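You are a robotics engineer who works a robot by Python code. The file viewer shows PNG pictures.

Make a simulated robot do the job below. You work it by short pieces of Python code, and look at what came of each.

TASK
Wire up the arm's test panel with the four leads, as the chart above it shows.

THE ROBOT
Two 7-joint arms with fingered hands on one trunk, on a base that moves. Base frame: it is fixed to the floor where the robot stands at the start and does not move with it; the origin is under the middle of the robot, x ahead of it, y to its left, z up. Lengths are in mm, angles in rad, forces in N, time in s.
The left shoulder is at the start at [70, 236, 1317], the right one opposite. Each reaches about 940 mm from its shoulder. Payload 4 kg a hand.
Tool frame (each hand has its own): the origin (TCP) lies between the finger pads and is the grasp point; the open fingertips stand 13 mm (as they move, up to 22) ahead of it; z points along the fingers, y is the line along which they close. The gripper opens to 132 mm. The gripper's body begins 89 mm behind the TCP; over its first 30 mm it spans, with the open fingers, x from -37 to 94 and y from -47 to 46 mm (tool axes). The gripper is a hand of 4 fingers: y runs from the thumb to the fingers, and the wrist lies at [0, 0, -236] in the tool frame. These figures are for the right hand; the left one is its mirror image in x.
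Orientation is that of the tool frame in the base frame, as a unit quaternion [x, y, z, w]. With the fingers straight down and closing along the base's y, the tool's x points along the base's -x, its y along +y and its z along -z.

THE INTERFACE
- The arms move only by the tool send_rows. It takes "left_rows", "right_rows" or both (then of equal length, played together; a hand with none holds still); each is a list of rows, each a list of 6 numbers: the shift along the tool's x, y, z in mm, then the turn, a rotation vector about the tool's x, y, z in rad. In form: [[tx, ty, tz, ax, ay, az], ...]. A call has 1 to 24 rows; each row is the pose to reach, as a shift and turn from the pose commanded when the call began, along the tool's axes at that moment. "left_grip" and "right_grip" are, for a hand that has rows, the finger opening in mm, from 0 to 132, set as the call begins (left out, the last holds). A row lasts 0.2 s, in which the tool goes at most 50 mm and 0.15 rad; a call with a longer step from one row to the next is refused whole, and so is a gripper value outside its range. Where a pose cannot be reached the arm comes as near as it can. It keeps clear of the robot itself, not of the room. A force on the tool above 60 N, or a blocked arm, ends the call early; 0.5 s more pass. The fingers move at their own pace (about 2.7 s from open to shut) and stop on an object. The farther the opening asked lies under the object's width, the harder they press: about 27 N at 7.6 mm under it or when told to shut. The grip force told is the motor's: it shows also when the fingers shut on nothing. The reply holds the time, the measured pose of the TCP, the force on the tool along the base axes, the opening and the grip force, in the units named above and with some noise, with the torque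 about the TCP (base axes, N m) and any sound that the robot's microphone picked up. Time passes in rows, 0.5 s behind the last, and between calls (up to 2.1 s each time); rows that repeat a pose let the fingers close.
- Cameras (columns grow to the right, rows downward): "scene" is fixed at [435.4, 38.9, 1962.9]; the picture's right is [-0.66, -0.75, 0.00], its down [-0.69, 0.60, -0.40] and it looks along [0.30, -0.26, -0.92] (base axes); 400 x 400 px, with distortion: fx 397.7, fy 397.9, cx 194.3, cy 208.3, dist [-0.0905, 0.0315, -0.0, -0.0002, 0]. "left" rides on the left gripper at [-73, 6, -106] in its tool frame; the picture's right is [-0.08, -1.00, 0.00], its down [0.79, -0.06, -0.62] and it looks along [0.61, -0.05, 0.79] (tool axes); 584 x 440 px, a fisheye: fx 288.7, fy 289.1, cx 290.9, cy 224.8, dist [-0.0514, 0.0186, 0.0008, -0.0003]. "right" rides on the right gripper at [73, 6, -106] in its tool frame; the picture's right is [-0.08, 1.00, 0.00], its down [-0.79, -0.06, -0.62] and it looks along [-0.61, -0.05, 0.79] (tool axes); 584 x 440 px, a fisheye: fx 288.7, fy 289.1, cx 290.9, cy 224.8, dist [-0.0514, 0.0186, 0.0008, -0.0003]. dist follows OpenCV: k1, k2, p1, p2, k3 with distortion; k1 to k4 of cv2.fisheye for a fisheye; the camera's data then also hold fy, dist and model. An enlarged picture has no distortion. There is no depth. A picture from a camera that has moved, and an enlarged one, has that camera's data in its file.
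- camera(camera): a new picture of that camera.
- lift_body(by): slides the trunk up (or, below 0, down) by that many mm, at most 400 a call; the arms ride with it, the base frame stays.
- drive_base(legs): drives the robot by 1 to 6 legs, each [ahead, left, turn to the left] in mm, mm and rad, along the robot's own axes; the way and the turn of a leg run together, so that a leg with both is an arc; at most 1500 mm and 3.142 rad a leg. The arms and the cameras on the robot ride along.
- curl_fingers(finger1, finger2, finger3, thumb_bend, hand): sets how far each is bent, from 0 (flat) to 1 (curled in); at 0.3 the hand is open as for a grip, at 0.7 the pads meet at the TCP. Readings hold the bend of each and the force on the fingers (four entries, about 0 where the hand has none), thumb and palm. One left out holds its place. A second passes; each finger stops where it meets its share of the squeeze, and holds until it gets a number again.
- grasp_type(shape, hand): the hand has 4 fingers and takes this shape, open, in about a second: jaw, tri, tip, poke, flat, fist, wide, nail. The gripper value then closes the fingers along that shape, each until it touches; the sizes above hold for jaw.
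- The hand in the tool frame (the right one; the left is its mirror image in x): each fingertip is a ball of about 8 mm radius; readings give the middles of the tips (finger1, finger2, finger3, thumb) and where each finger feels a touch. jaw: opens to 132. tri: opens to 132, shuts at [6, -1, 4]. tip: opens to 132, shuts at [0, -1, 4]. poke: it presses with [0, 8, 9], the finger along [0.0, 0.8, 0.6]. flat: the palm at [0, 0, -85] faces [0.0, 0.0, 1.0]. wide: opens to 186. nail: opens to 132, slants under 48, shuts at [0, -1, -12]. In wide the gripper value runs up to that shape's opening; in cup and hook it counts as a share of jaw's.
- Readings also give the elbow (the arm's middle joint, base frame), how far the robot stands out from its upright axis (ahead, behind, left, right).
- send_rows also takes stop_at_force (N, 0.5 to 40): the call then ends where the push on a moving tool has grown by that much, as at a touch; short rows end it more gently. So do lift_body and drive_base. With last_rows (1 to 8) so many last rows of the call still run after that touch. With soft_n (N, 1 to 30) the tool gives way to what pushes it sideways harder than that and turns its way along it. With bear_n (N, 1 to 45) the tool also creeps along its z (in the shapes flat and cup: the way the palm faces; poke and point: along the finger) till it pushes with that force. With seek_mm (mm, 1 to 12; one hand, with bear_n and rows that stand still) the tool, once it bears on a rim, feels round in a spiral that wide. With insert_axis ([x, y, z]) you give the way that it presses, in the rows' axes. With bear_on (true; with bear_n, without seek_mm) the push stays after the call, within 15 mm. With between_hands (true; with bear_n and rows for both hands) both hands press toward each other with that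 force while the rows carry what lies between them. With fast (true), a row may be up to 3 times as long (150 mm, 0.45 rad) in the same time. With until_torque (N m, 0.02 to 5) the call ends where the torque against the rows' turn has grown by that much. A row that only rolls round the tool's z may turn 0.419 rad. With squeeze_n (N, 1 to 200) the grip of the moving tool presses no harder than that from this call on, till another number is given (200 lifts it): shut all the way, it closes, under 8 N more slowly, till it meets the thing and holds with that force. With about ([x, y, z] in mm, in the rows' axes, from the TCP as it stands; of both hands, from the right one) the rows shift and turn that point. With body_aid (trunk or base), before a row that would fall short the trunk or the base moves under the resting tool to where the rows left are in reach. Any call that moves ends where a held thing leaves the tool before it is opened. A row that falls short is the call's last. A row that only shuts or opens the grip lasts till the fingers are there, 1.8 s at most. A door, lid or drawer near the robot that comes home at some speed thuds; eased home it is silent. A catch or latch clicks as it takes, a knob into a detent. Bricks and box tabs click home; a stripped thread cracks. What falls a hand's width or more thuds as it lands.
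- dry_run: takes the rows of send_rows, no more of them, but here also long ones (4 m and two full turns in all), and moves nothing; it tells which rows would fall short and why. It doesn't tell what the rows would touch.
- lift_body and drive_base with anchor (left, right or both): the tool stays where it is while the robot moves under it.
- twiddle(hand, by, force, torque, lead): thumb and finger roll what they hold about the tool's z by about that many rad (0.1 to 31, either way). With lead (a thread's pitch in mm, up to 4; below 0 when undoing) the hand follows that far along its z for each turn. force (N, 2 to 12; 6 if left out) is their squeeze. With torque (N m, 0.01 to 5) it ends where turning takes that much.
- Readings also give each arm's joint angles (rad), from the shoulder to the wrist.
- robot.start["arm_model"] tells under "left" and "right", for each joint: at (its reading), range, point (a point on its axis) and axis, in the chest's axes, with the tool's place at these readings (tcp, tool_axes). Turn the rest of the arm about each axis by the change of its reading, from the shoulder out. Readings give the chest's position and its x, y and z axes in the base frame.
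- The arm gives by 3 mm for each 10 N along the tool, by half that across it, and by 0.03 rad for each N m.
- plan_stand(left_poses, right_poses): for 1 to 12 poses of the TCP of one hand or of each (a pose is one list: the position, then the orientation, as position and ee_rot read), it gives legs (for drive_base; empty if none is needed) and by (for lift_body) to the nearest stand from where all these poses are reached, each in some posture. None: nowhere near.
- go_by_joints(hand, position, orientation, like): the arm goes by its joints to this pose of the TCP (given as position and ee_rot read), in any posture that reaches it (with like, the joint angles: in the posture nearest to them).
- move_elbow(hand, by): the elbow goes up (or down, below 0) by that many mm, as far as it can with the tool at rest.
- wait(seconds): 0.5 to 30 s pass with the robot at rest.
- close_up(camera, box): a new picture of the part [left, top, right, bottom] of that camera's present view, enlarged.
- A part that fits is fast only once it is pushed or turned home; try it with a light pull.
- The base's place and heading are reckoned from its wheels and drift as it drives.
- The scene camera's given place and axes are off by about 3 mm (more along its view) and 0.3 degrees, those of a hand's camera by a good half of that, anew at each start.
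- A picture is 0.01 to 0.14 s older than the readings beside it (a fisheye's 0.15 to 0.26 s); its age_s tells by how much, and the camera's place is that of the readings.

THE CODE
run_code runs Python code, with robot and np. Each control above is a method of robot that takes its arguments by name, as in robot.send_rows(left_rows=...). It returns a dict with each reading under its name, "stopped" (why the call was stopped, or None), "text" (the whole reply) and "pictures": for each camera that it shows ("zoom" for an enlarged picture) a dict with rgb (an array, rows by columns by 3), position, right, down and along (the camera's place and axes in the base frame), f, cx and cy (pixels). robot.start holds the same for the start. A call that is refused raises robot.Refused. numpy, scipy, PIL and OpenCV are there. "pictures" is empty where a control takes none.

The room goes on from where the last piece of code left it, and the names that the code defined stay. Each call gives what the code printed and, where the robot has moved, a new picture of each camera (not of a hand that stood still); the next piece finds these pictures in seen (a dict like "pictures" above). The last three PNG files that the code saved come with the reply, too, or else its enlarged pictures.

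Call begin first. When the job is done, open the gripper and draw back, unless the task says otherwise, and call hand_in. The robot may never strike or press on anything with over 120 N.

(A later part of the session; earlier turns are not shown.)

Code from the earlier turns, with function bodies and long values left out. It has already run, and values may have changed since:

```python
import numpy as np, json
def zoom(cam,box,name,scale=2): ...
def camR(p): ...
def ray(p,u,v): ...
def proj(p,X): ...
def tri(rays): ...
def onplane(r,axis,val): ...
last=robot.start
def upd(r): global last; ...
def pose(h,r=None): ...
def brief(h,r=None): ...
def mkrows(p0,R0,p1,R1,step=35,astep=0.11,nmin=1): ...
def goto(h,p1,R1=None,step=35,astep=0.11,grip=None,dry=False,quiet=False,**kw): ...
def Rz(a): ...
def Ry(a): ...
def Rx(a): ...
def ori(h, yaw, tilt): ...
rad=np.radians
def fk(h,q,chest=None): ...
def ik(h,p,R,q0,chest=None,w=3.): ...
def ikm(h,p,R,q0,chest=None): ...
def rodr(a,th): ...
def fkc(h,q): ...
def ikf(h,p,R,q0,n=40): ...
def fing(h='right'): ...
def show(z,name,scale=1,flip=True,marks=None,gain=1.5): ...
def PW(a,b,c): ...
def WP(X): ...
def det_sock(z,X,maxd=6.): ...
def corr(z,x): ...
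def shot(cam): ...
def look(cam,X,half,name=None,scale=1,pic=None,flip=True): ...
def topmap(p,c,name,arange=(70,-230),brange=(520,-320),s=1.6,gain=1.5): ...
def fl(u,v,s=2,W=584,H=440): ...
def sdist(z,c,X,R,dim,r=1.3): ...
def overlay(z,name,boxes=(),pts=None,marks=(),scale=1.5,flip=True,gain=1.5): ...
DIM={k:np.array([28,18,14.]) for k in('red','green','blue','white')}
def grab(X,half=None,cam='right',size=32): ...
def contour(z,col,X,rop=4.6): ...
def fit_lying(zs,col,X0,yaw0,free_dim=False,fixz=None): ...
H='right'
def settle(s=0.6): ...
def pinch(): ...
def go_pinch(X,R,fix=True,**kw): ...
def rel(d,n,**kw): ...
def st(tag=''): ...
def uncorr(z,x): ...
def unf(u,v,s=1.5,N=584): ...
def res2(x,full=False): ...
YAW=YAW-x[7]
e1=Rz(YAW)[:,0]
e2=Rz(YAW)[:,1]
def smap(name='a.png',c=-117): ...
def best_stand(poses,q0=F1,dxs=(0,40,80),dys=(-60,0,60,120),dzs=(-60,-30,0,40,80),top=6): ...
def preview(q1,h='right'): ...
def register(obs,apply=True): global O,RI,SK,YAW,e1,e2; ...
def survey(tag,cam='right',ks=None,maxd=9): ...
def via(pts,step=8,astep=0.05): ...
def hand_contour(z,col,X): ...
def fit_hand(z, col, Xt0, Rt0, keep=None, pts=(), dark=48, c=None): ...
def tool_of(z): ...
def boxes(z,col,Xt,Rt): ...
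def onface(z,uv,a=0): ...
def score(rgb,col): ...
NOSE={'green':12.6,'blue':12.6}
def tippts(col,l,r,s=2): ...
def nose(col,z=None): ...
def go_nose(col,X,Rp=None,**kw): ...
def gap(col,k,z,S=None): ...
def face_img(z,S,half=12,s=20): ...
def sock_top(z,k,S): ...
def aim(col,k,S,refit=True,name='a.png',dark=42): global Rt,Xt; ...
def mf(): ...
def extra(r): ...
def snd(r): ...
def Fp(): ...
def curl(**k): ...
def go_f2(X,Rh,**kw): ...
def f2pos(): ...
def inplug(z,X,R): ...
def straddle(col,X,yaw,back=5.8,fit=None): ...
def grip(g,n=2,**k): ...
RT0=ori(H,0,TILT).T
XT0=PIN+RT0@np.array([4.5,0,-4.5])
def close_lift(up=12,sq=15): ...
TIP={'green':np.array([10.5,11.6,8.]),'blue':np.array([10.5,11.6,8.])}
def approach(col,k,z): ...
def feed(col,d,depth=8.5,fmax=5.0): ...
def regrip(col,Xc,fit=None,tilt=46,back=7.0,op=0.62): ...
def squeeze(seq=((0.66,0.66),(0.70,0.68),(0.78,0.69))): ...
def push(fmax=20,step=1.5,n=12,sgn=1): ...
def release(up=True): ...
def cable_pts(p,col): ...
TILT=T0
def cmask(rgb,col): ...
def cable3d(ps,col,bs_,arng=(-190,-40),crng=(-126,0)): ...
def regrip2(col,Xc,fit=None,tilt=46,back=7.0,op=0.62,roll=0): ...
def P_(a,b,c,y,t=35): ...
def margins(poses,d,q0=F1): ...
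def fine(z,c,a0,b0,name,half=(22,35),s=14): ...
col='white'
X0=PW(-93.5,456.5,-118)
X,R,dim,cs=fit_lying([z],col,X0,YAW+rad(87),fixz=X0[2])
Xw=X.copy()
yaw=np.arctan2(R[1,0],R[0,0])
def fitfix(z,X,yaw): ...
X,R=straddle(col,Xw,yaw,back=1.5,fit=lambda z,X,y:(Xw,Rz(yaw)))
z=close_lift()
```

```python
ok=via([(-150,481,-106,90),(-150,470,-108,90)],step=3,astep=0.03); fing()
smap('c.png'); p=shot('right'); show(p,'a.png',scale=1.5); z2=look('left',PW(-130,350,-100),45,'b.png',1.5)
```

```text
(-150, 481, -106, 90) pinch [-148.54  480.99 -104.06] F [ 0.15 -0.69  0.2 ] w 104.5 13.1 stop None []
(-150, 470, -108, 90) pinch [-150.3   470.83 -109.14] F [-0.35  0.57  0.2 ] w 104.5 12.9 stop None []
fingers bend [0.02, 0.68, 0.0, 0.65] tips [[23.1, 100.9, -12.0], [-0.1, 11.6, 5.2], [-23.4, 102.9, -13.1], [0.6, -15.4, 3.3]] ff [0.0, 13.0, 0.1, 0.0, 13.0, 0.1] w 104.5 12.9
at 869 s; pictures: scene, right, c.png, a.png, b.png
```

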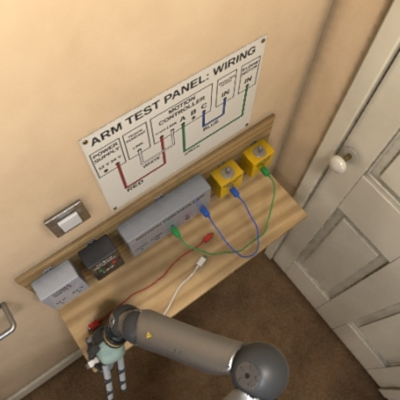

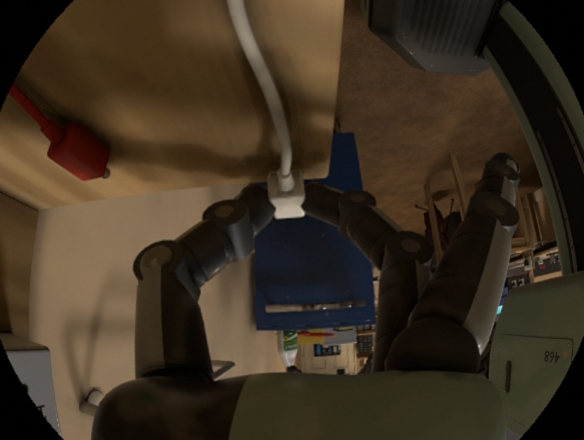

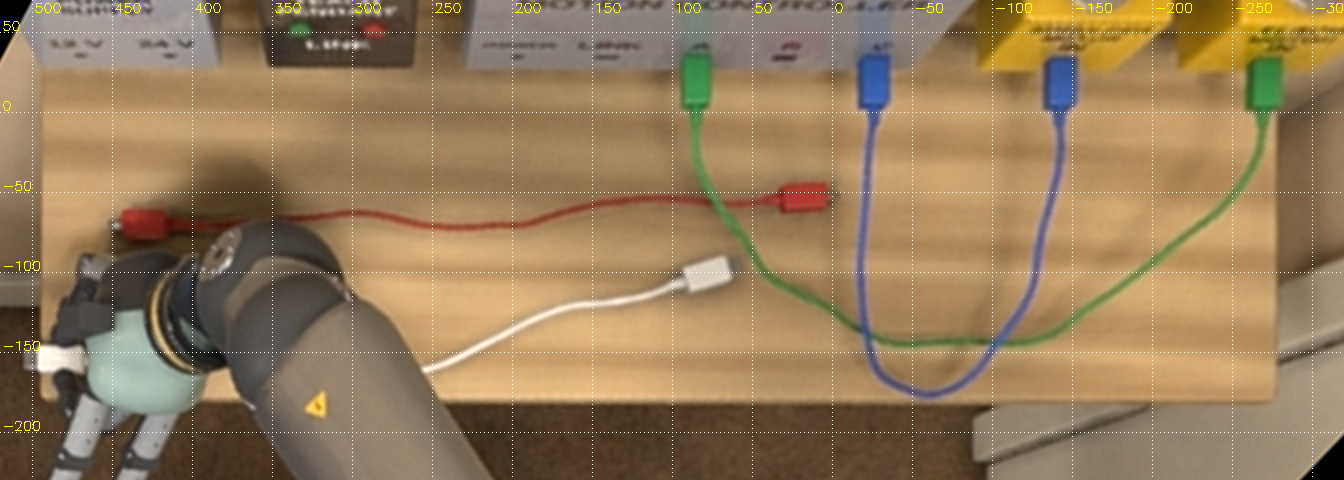

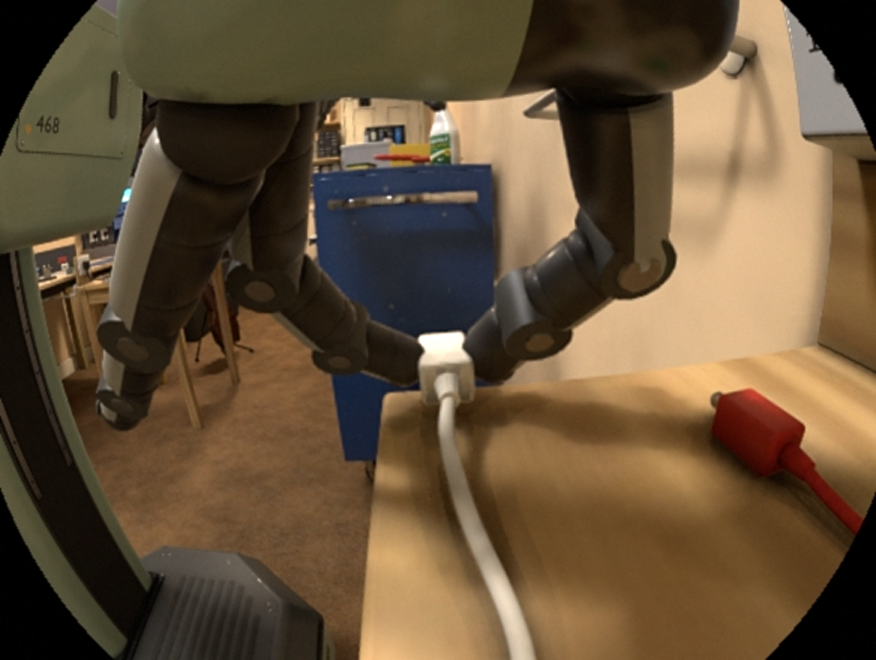

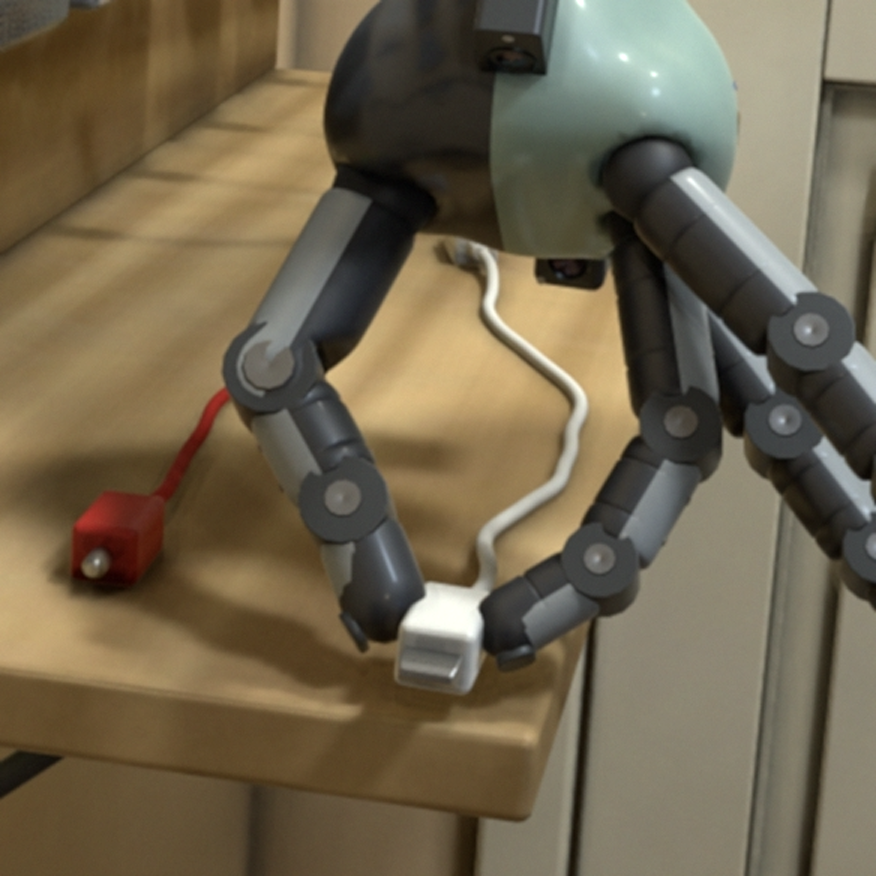

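```python
rel(-3*e2,3); rel(2*e2,2)
r=rel([0,0,-7],14,stop_at_force=2.0); st('touch'); settle(); print(Fp())
grip(26); settle(0.5); st()
rel([0,0,35],8,stop_at_force=4); st()
z=grab(PW(-150,470,-118)); show(z,'a.png',1.5); smap('c.png');
```

```text
touch pinch [-151.1   469.46 -114.54] F [0.28 0.22 1.5 ] w 104.5 13.8 stop None []
[-0.24 -0.34  2.2 ]
tip bend [0.02, 0.62, 0.01, 0.6] tips [[23.1, 100.9, -12.0], [1.0, 21.7, 4.9], [-22.8, 102.0, -12.1], [0.0, -26.1, 2.9]] ff [0.1, 0.0, 0.0, 0.0, 2.9, 0.0] w 30.9 0.1
 pinch [-150.96  469.17 -114.04] F [-0.42 -1.04  3.4 ] w 29.0 0.0 stop None []
 pinch [-148.98  470.64  -79.73] F [-0.02  0.2   0.6 ] w 27.8 0.0 stop None []
at 879 s; pictures: scene, right, a.png, c.png
```

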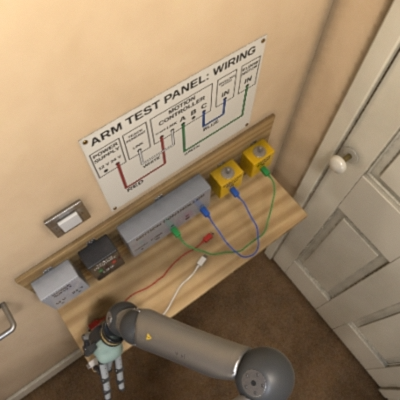

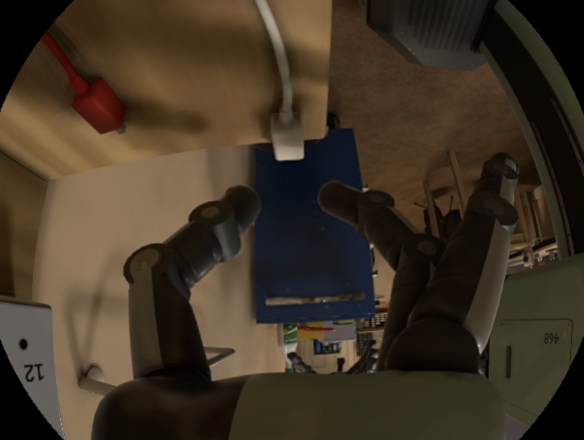

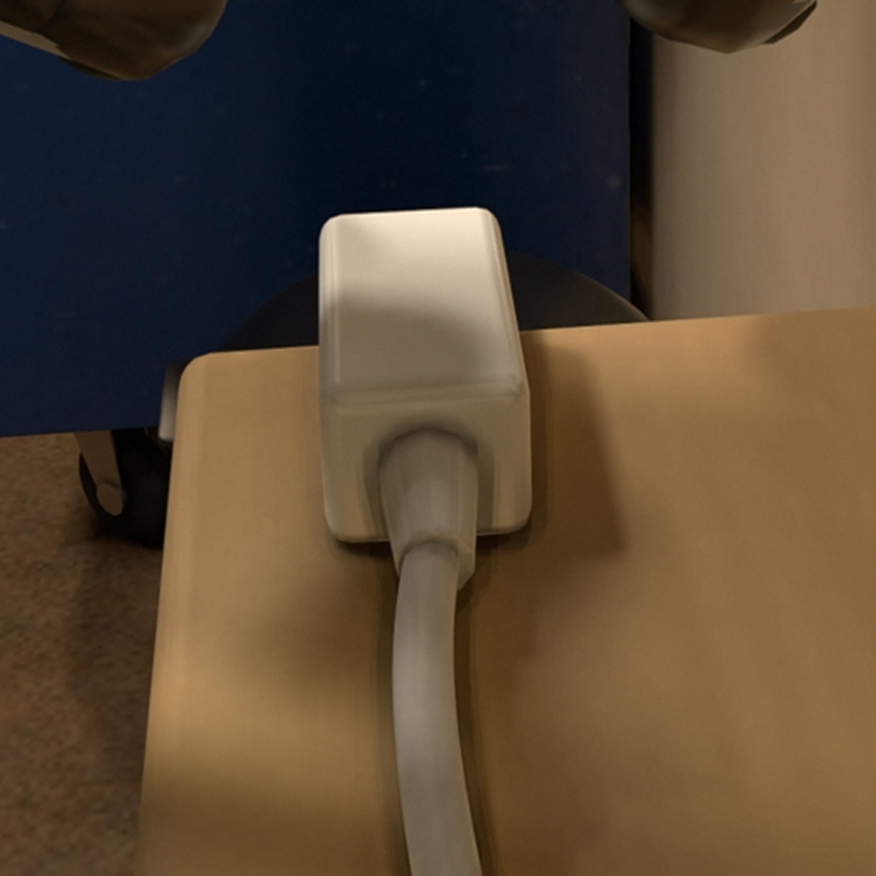

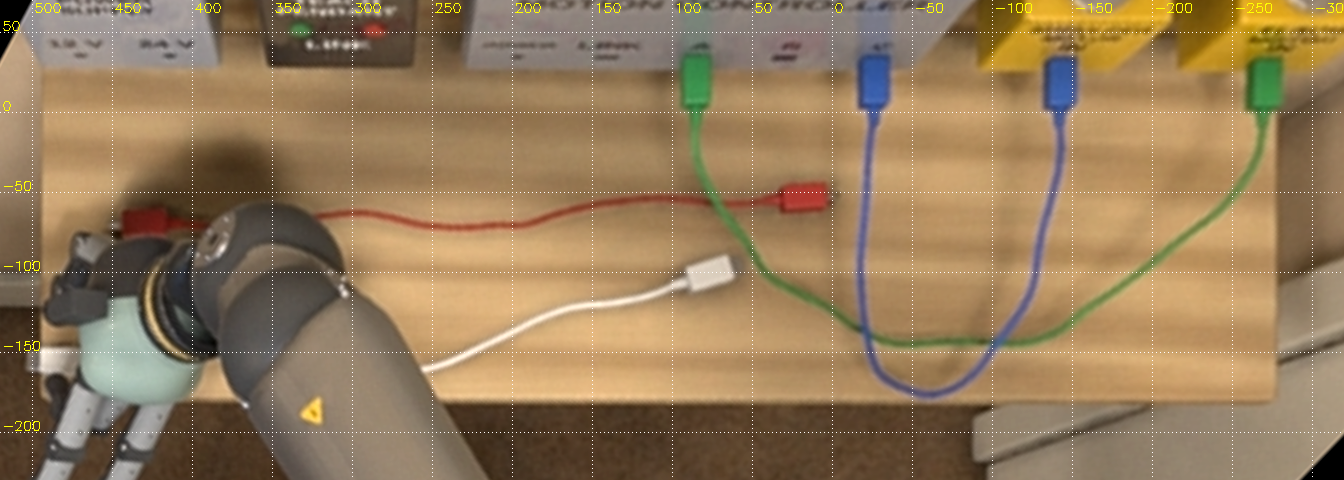

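```python
grip(24)
col='red'; X0=PW(-65,420.5,-118)
for q in [(-110,430,-88),(-66,417,-100)]:
    go_pinch(PW(*q),ori(H,YAW+rad(90),TILT),step=5,astep=0.04,stop_at_force=3,fix=False); st()
    if last['stopped']: break
z=grab(X0); X,R,dim,cs=fit_lying([z],col,X0,YAW+rad(90),fixz=X0[2])
overlay(z,'a.png',[(X,R,DIM[col])],cs[0],marks=[pinch()]); z2=look('left',pinch()+[0,0,40],40,'b.png',1.5)
```

```text
tip bend [0.04, 0.64, 0.03, 0.63] tips [[23.3, 98.7, -9.2], [0.4, 18.6, 5.4], [-22.9, 101.5, -11.5], [0.1, -19.9, 3.1]] ff [0.0, 0.0, 0.1, 0.0, 0.0, 0.0] w 21.1 0.2
 pinch [-111.44  428.24  -88.06] F [0.35 0.63 0.1 ] w 24.1 0.1 stop None []
 pinch [-66.07 418.7  -99.57] F [0.07 0.41 0.3 ] w 24.1 0.1 stop None []
red abc [ -65.12  420.32 -118.  ] yaw 90.1 dim [27.4 15.4 13.5] inl 0.77 off [0.01 0.12]
at 885 s; pictures: scene, right, a.png, b.png
```

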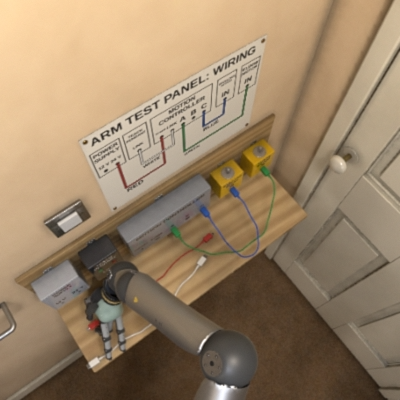

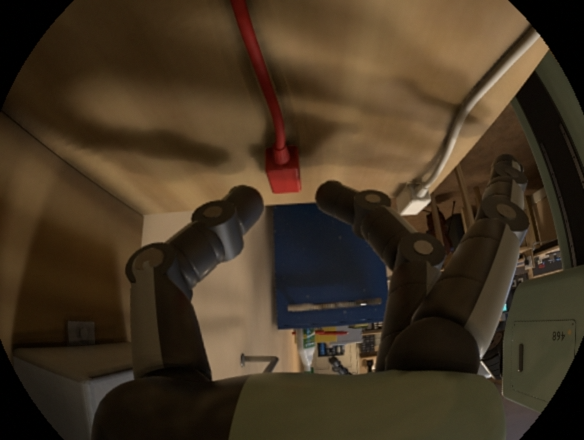

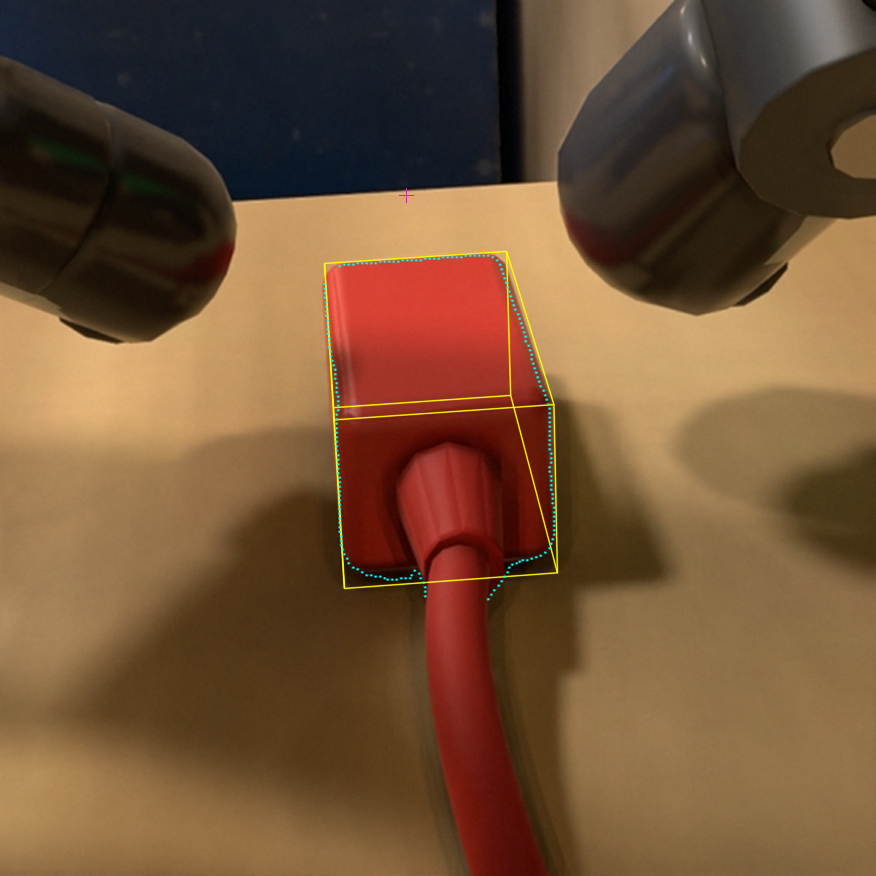

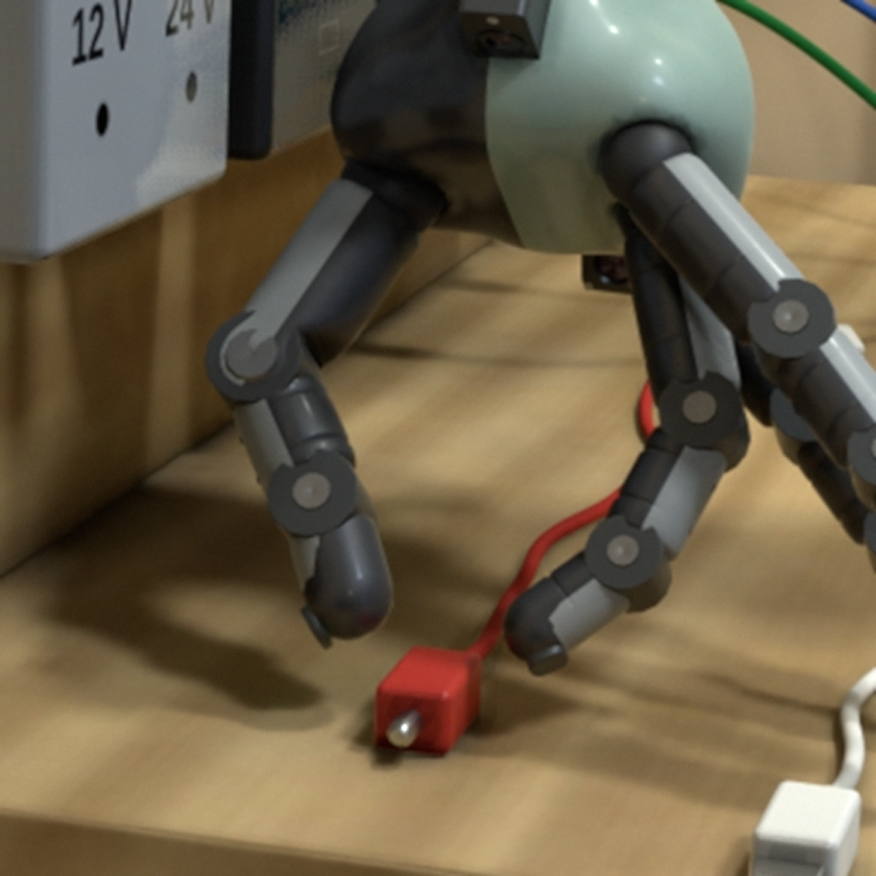

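```python
yaw=np.arctan2(R[1,0],R[0,0])
X,R=straddle(col,X,yaw,back=4.0,fit=fitfix)
fing(); z2=look('left',pinch()-30*e1,25,'b.png',1.5)
```

```text
pinch [ -65.58  416.14 -106.56] F [-0.43  0.37 -0.3 ] w 24.1 0.2 stop None []
red abc [ -64.78  421.07 -118.  ] yaw 90.0 dim [27.4 15.4 13.5] inl 0.84 off [-0.01 -0.27]
pinch in plug [-3.14  1.8  12.5 ]
touch pinch [ -63.42  414.2  -114.56] F [-0.39 -0.13  0.3 ] w 24.2 0.1 stop stopped in row 11 (right hand): the force on the tool changed by as much as was asked; the commanded pose now lies on the row's line, as far along as the tool got []
[None, None, None, [5.2, -24.1, 14.8]] [0.27 0.27 0.42]
red abc [ -64.34  420.86 -118.  ] yaw 90.5 dim [27.4 15.4 13.5] inl 0.85 off [0.  0.1]
pinch in plug [-4.08 -0.36  5.25]
tip bend [0.01, 0.63, 0.01, 0.63] tips [[22.6, 102.6, -12.1], [-0.1, 20.4, 4.7], [-22.3, 102.0, -12.9], [-0.1, -22.6, 4.8]] ff [0.1, 0.0, 0.0, 0.0, 1.4, 0.0] w 22.8 0.1
at 893 s; pictures: scene, right, a.png, b.png
```

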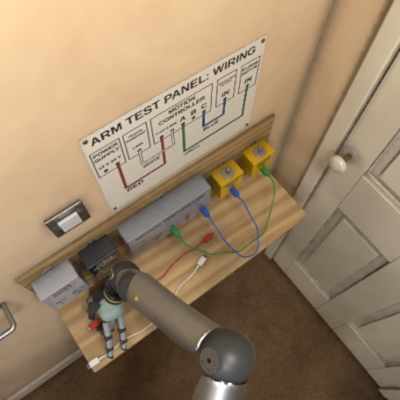

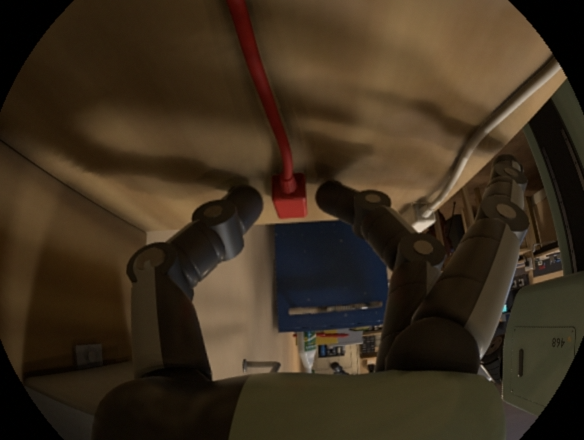

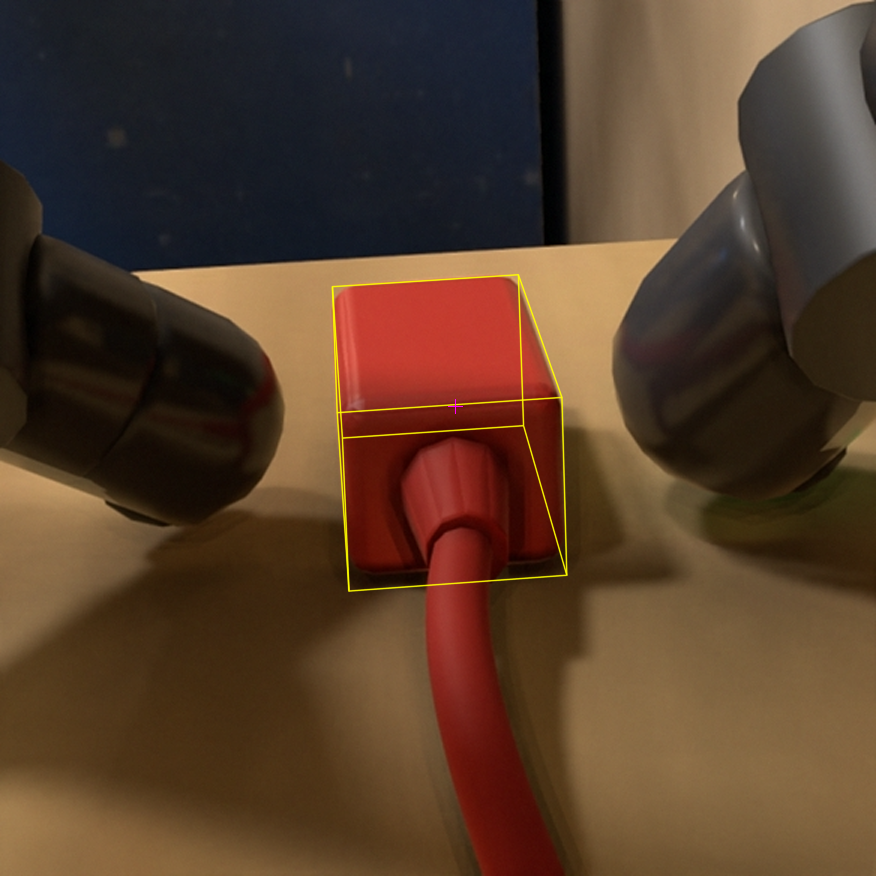

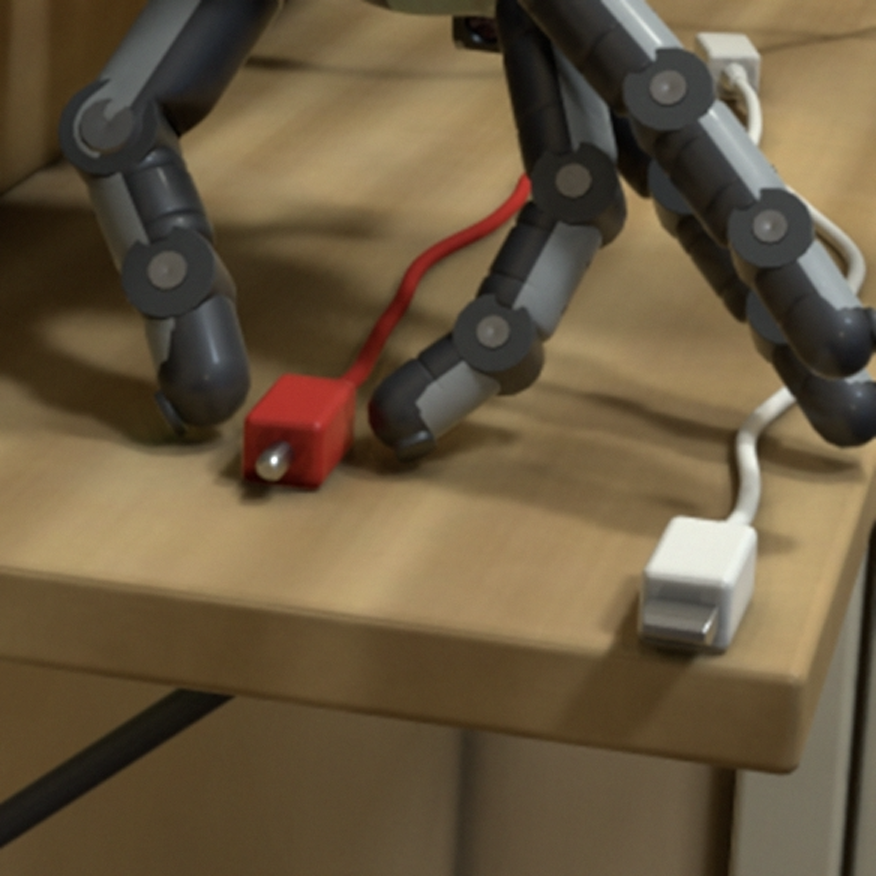

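```python
z=close_lift()
Xt,Rt,c=fit_hand(z,col,XT0,RT0,dark=36); print(Xt)
overlay(z,'a.png',boxes(z,col,Xt,Rt),c,scale=1.5)
z2=look('left',pinch()-30*e1,25,'b.png',1.5)
```

```text
tip bend [0.12, 0.67, 0.16, 0.67] tips [[22.6, 92.0, -3.8], [-0.2, 14.3, 5.3], [-22.9, 88.0, -1.2], [-0.1, -15.2, 3.4]] ff [2.2, 7.9, 0.1, 0.1, 7.9, 0.0] w 11.9 13.2
tip bend [0.11, 0.67, 0.19, 0.67] tips [[23.3, 92.3, -2.7], [-0.2, 14.3, 5.3], [-23.4, 85.4, 1.6], [0.1, -13.9, 3.3]] ff [2.7, 13.8, 0.0, 0.0, 13.6, 0.1] w 11.4 15.1
[-0.42  0.02  2.61]
tip bend [0.15, 0.66, 0.27, 0.67] tips [[22.8, 88.2, -0.8], [-0.2, 14.3, 5.3], [-23.1, 76.2, 3.4], [0.4, -15.0, 4.6]] ff [0.0, 6.8, 0.0, 0.0, 6.8, 0.0] w 10.6 6.8
lift pinch [ -63.39  415.2  -103.26] F [-0.04  0.5   0.  ] w 92.7 6.9 stop None []
fingers bend [0.13, 0.66, 0.03, 0.67] tips [[22.8, 90.3, -1.7], [-0.2, 14.3, 5.3], [-22.7, 100.8, -10.7], [0.4, -15.0, 4.6]] ff [0.0, 6.8, 0.0, 0.0, 6.8, 0.0] w 92.7 6.9
[None, [-0.2, 8.4, 5.0], None, [0.3, -7.4, 4.0]]
in hand: d [ 0.01  0.23 -1.  ] roll/pitch/yaw [-1.48  3.75 -0.15] inl 0.64 135
[-0.54 -0.47 11.59]
at 899 s; pictures: scene, right, a.png, b.png
```

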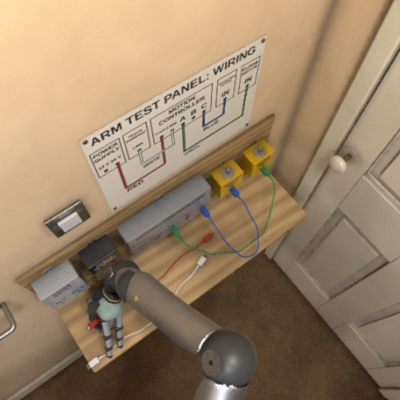

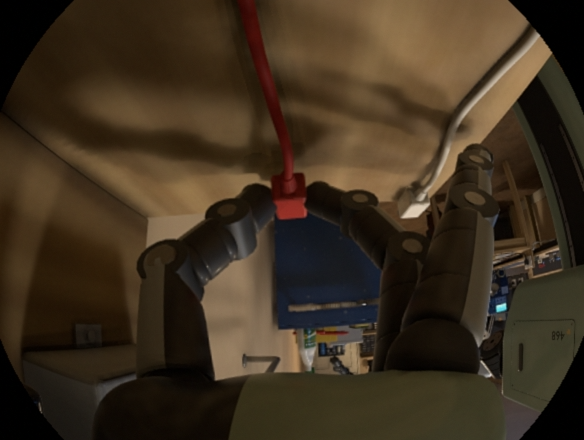

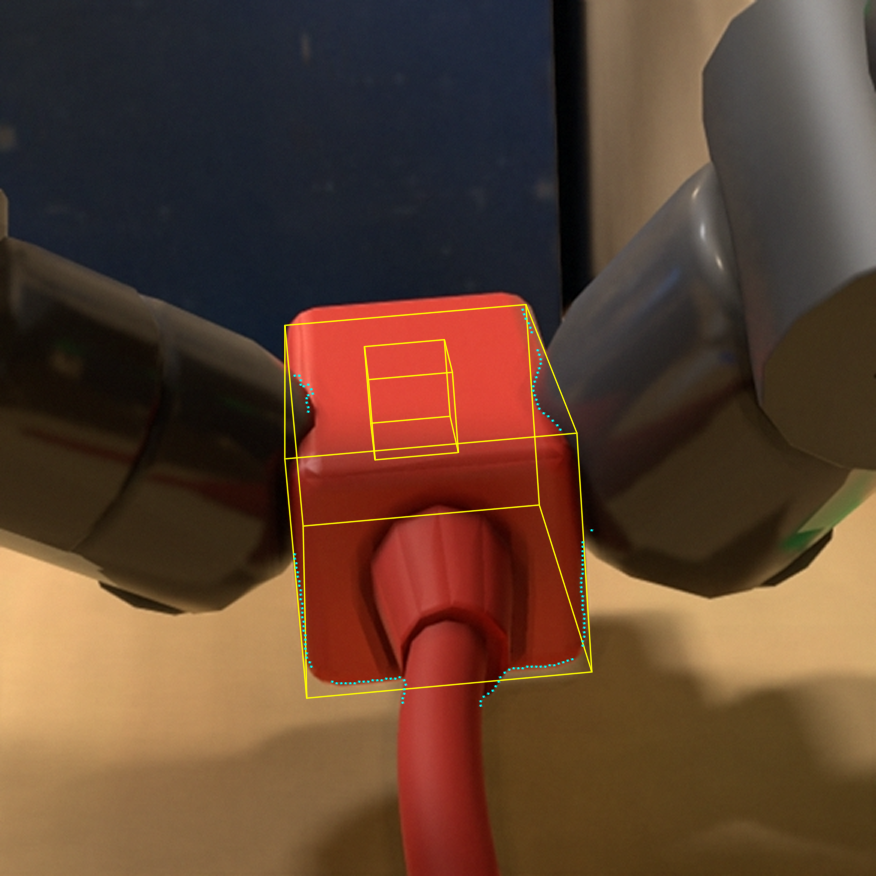

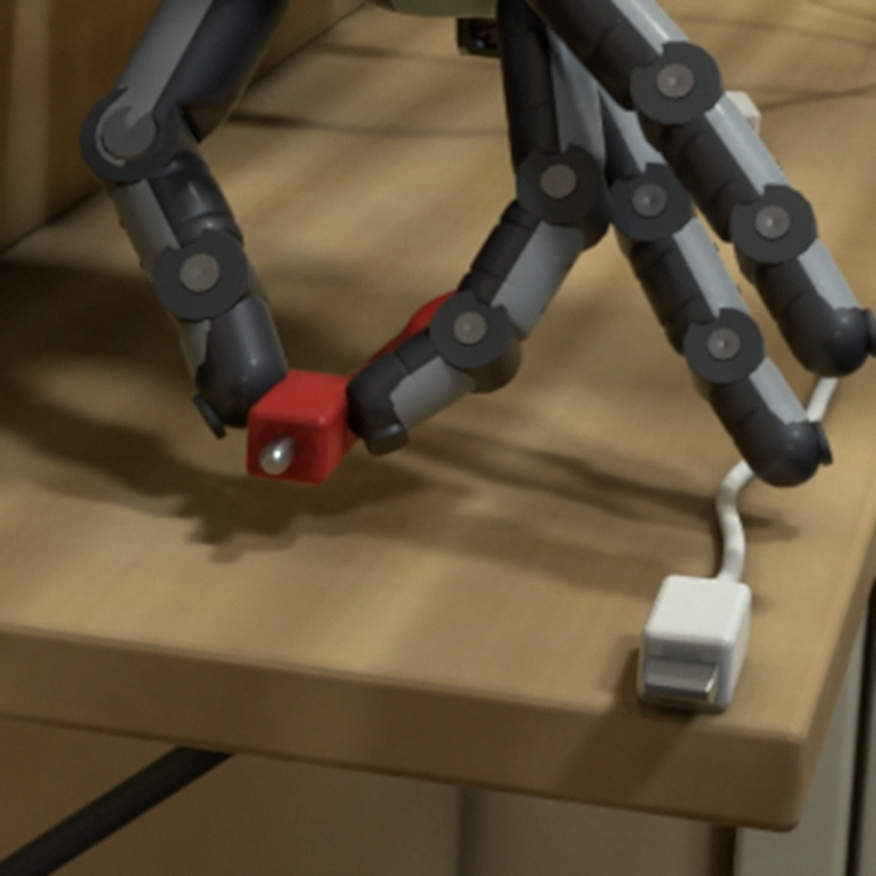

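```python
curl(finger1=0,finger3=0)
ok=via([(-100,425,-85,90),(-140,480,-70,95),(-145,538,-65,95)],step=6,astep=0.04); fing()
smap('c.png'); z2=look('left',PW(-110,350,-80),55,'b.png',1.5)
```

```text
(-100, 425, -85, 90) pinch [-100.32  424.51  -83.36] F [ 0.53  0.94 -0.5 ] w 93.2 6.8 stop None []
(-140, 480, -70, 95) pinch [-140.18  479.43  -70.94] F [-0.53  0.36 -0.1 ] w 93.7 6.2 stop None []
(-145, 538, -65, 95) pinch [-145.13  540.4   -65.76] F [ 1.06 -0.72  1.3 ] w 94.4 6.6 stop None []
fingers bend [0.12, 0.66, 0.0, 0.67] tips [[23.1, 91.9, -3.3], [-0.2, 14.3, 5.3], [-23.3, 103.6, -13.3], [0.4, -15.0, 4.6]] ff [0.0, 6.7, 0.1, 0.0, 6.7, 0.0] w 94.4 6.6
at 907 s; pictures: scene, right, c.png, b.png
```

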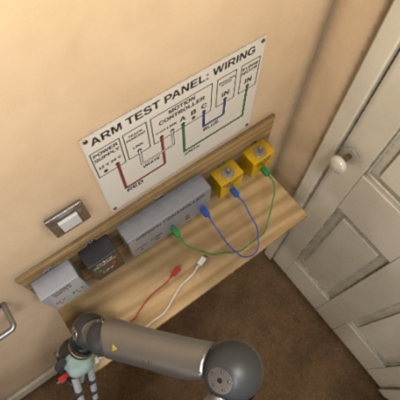

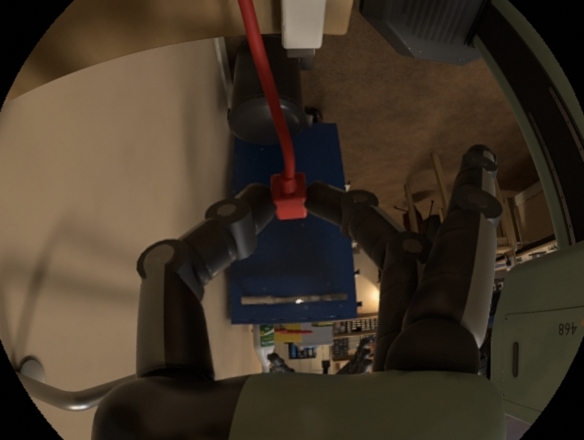

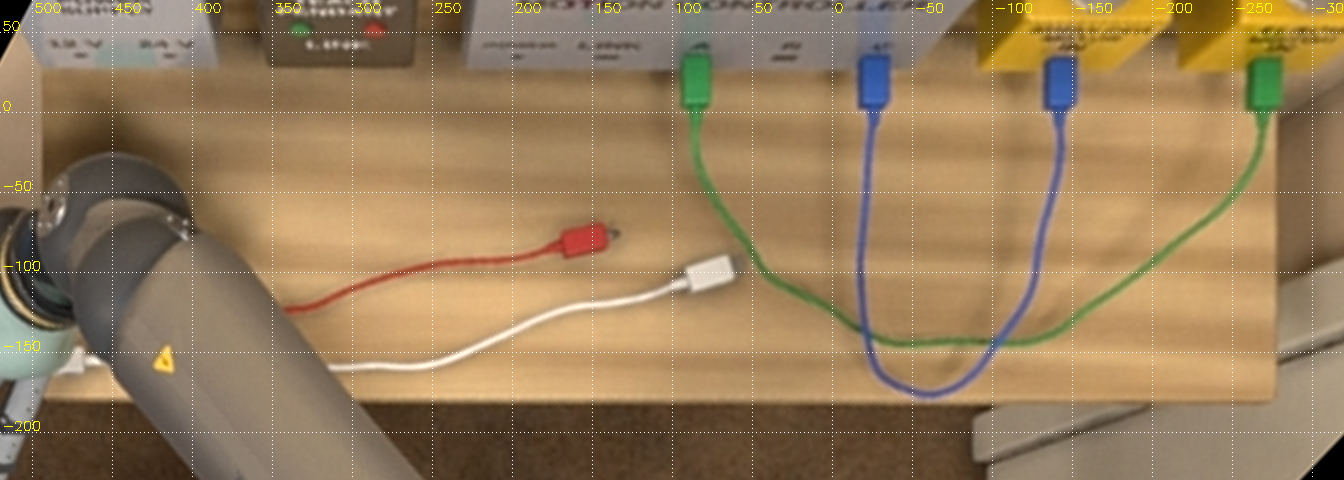

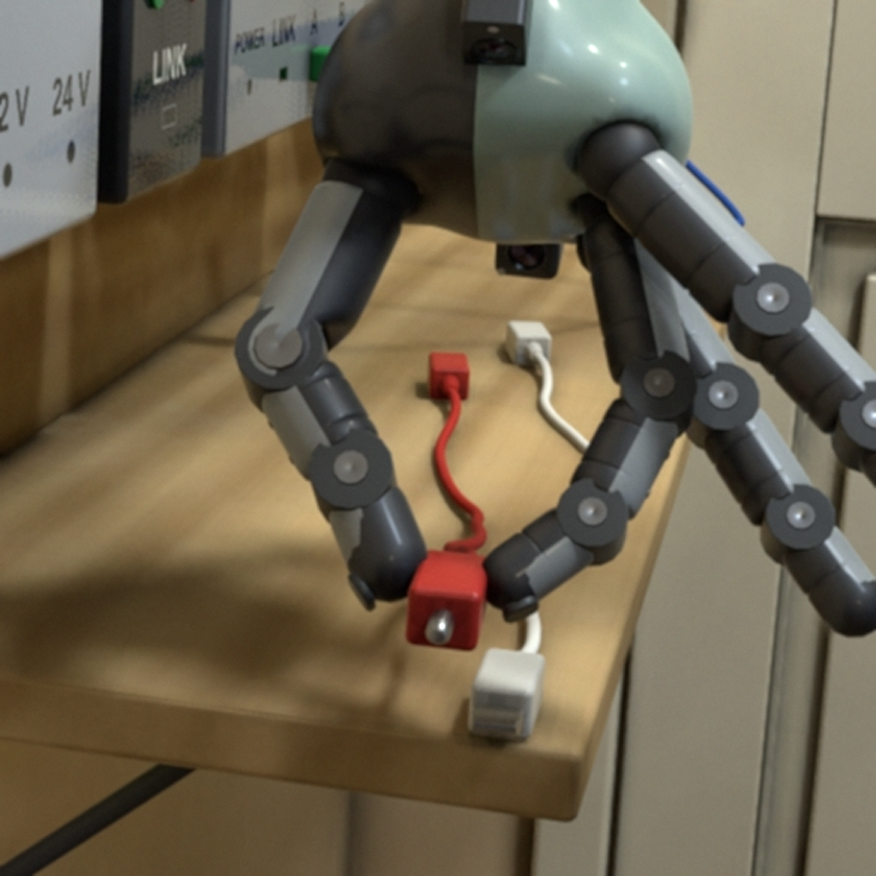

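```python
ok=via([(-135,515,10,80),(-108,482,30,45)],step=7,astep=0.045); smap('a.png')
ok=via([(-88,440,30,15),(-62,393,4,0)],step=7,astep=0.045); fing()
smap('c.png'); z2=look('left',PW(-90,350,-60),55,'b.png',1.5)
```

```text
(-135, 515, 10, 80) pinch [-133.79  513.05    9.24] F [ 0.08  0.31 -0.4 ] w 94.3 6.5 stop None []
(-108, 482, 30, 45) pinch [-108.79  482.27   32.14] F [ 0.17  0.41 -0.9 ] w 94.0 6.6 stop None []
(-88, 440, 30, 15) pinch [-88.12 441.09  30.25] F [-0.58 -0.25 -0.5 ] w 94.0 7.0 stop None []
(-62, 393, 4, 0) pinch [-62.87 391.13   2.34] F [ 0.04  0.81 -0.6 ] w 94.0 6.9 stop None []
fingers bend [0.11, 0.66, 0.0, 0.67] tips [[23.1, 91.9, -3.3], [-0.2, 14.3, 5.3], [-23.3, 103.6, -13.3], [0.4, -15.0, 4.6]] ff [0.0, 6.8, 0.1, 0.1, 6.7, 0.1] w 94.0 6.9
at 918 s; pictures: scene, right, a.png, c.png, b.png
```

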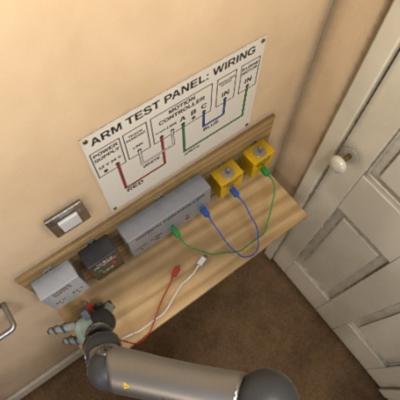

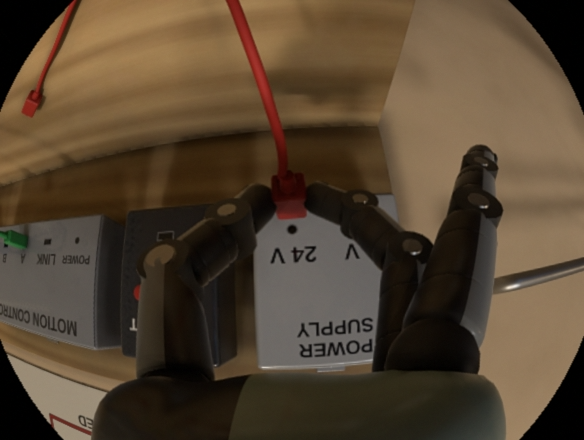

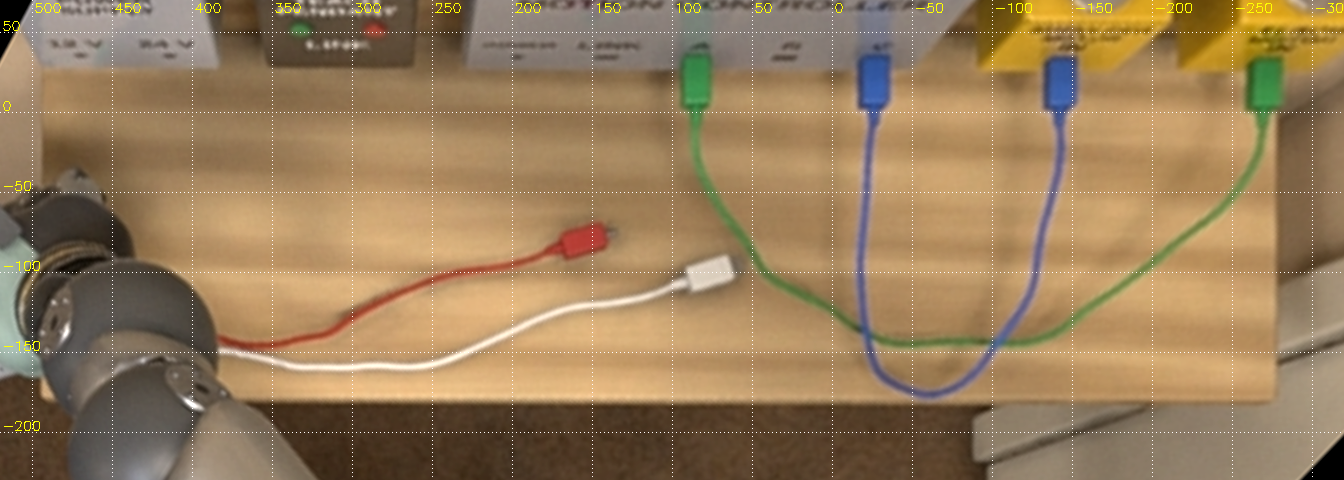

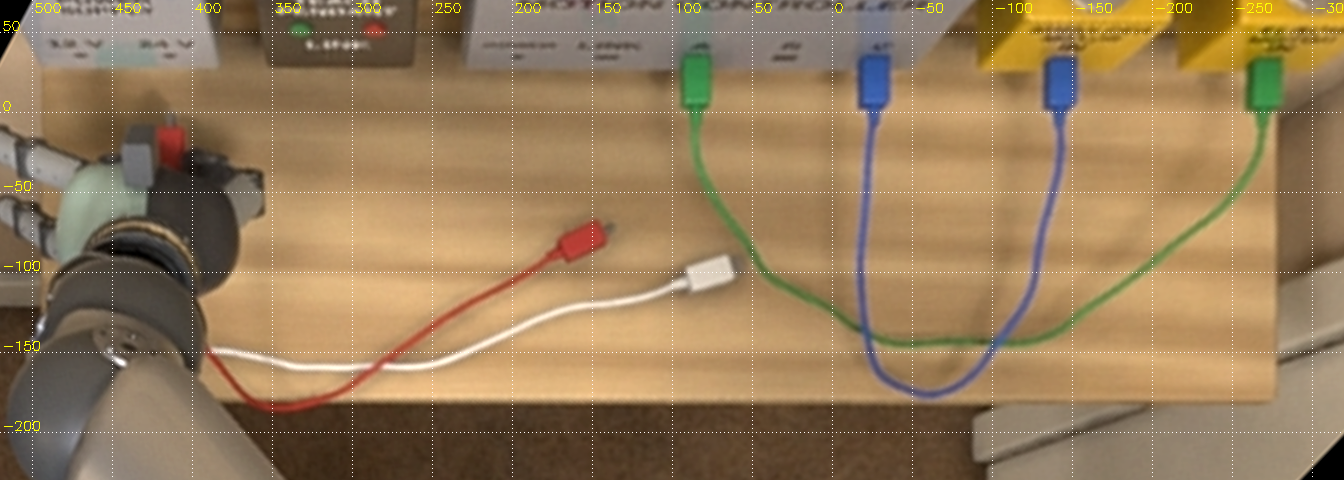

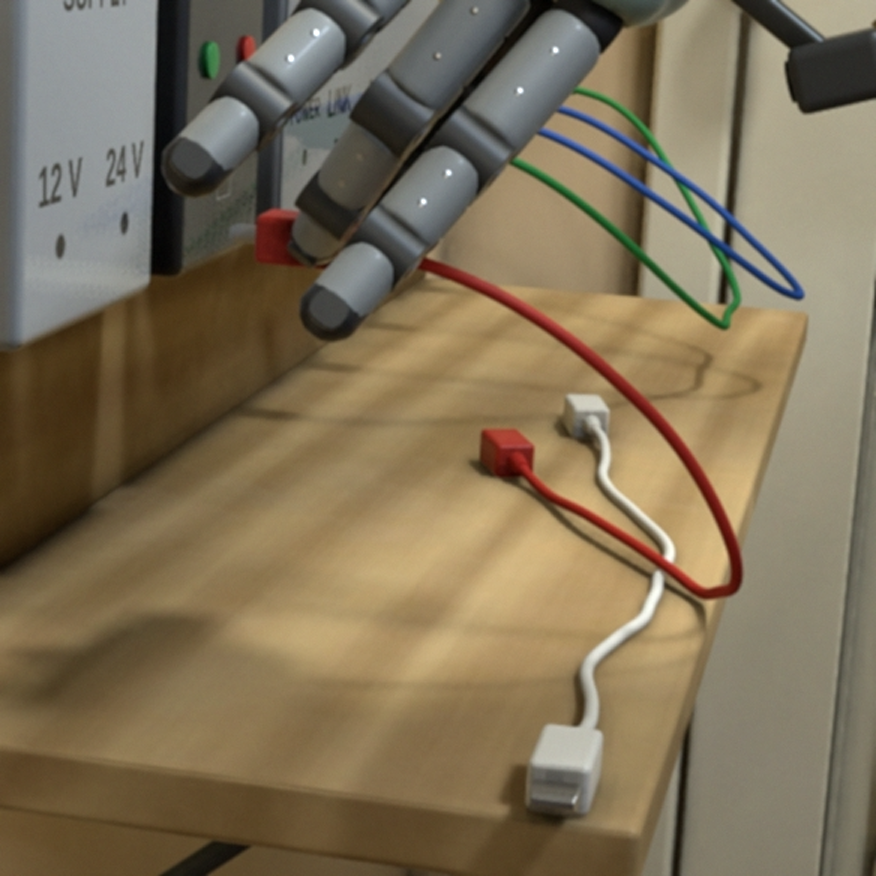

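```python
k='24V'
z=grab(pinch()+15*e1,size=26)
Xt,Rt,c=fit_hand(z,col,XT0,RT0,dark=30); print(Xt)
overlay(z,'a.png',boxes(z,col,Xt,Rt),c,scale=2,gain=2.0); show(z,'b.png',2,gain=2.2)
```

```text
in hand: d [ 0.12  0.11 -0.37] roll/pitch/yaw [-1.37  0.21  0.01] inl 0.72 180
[-0.99 -0.59 11.14]
at 918 s; pictures: scene, a.png, b.png
```

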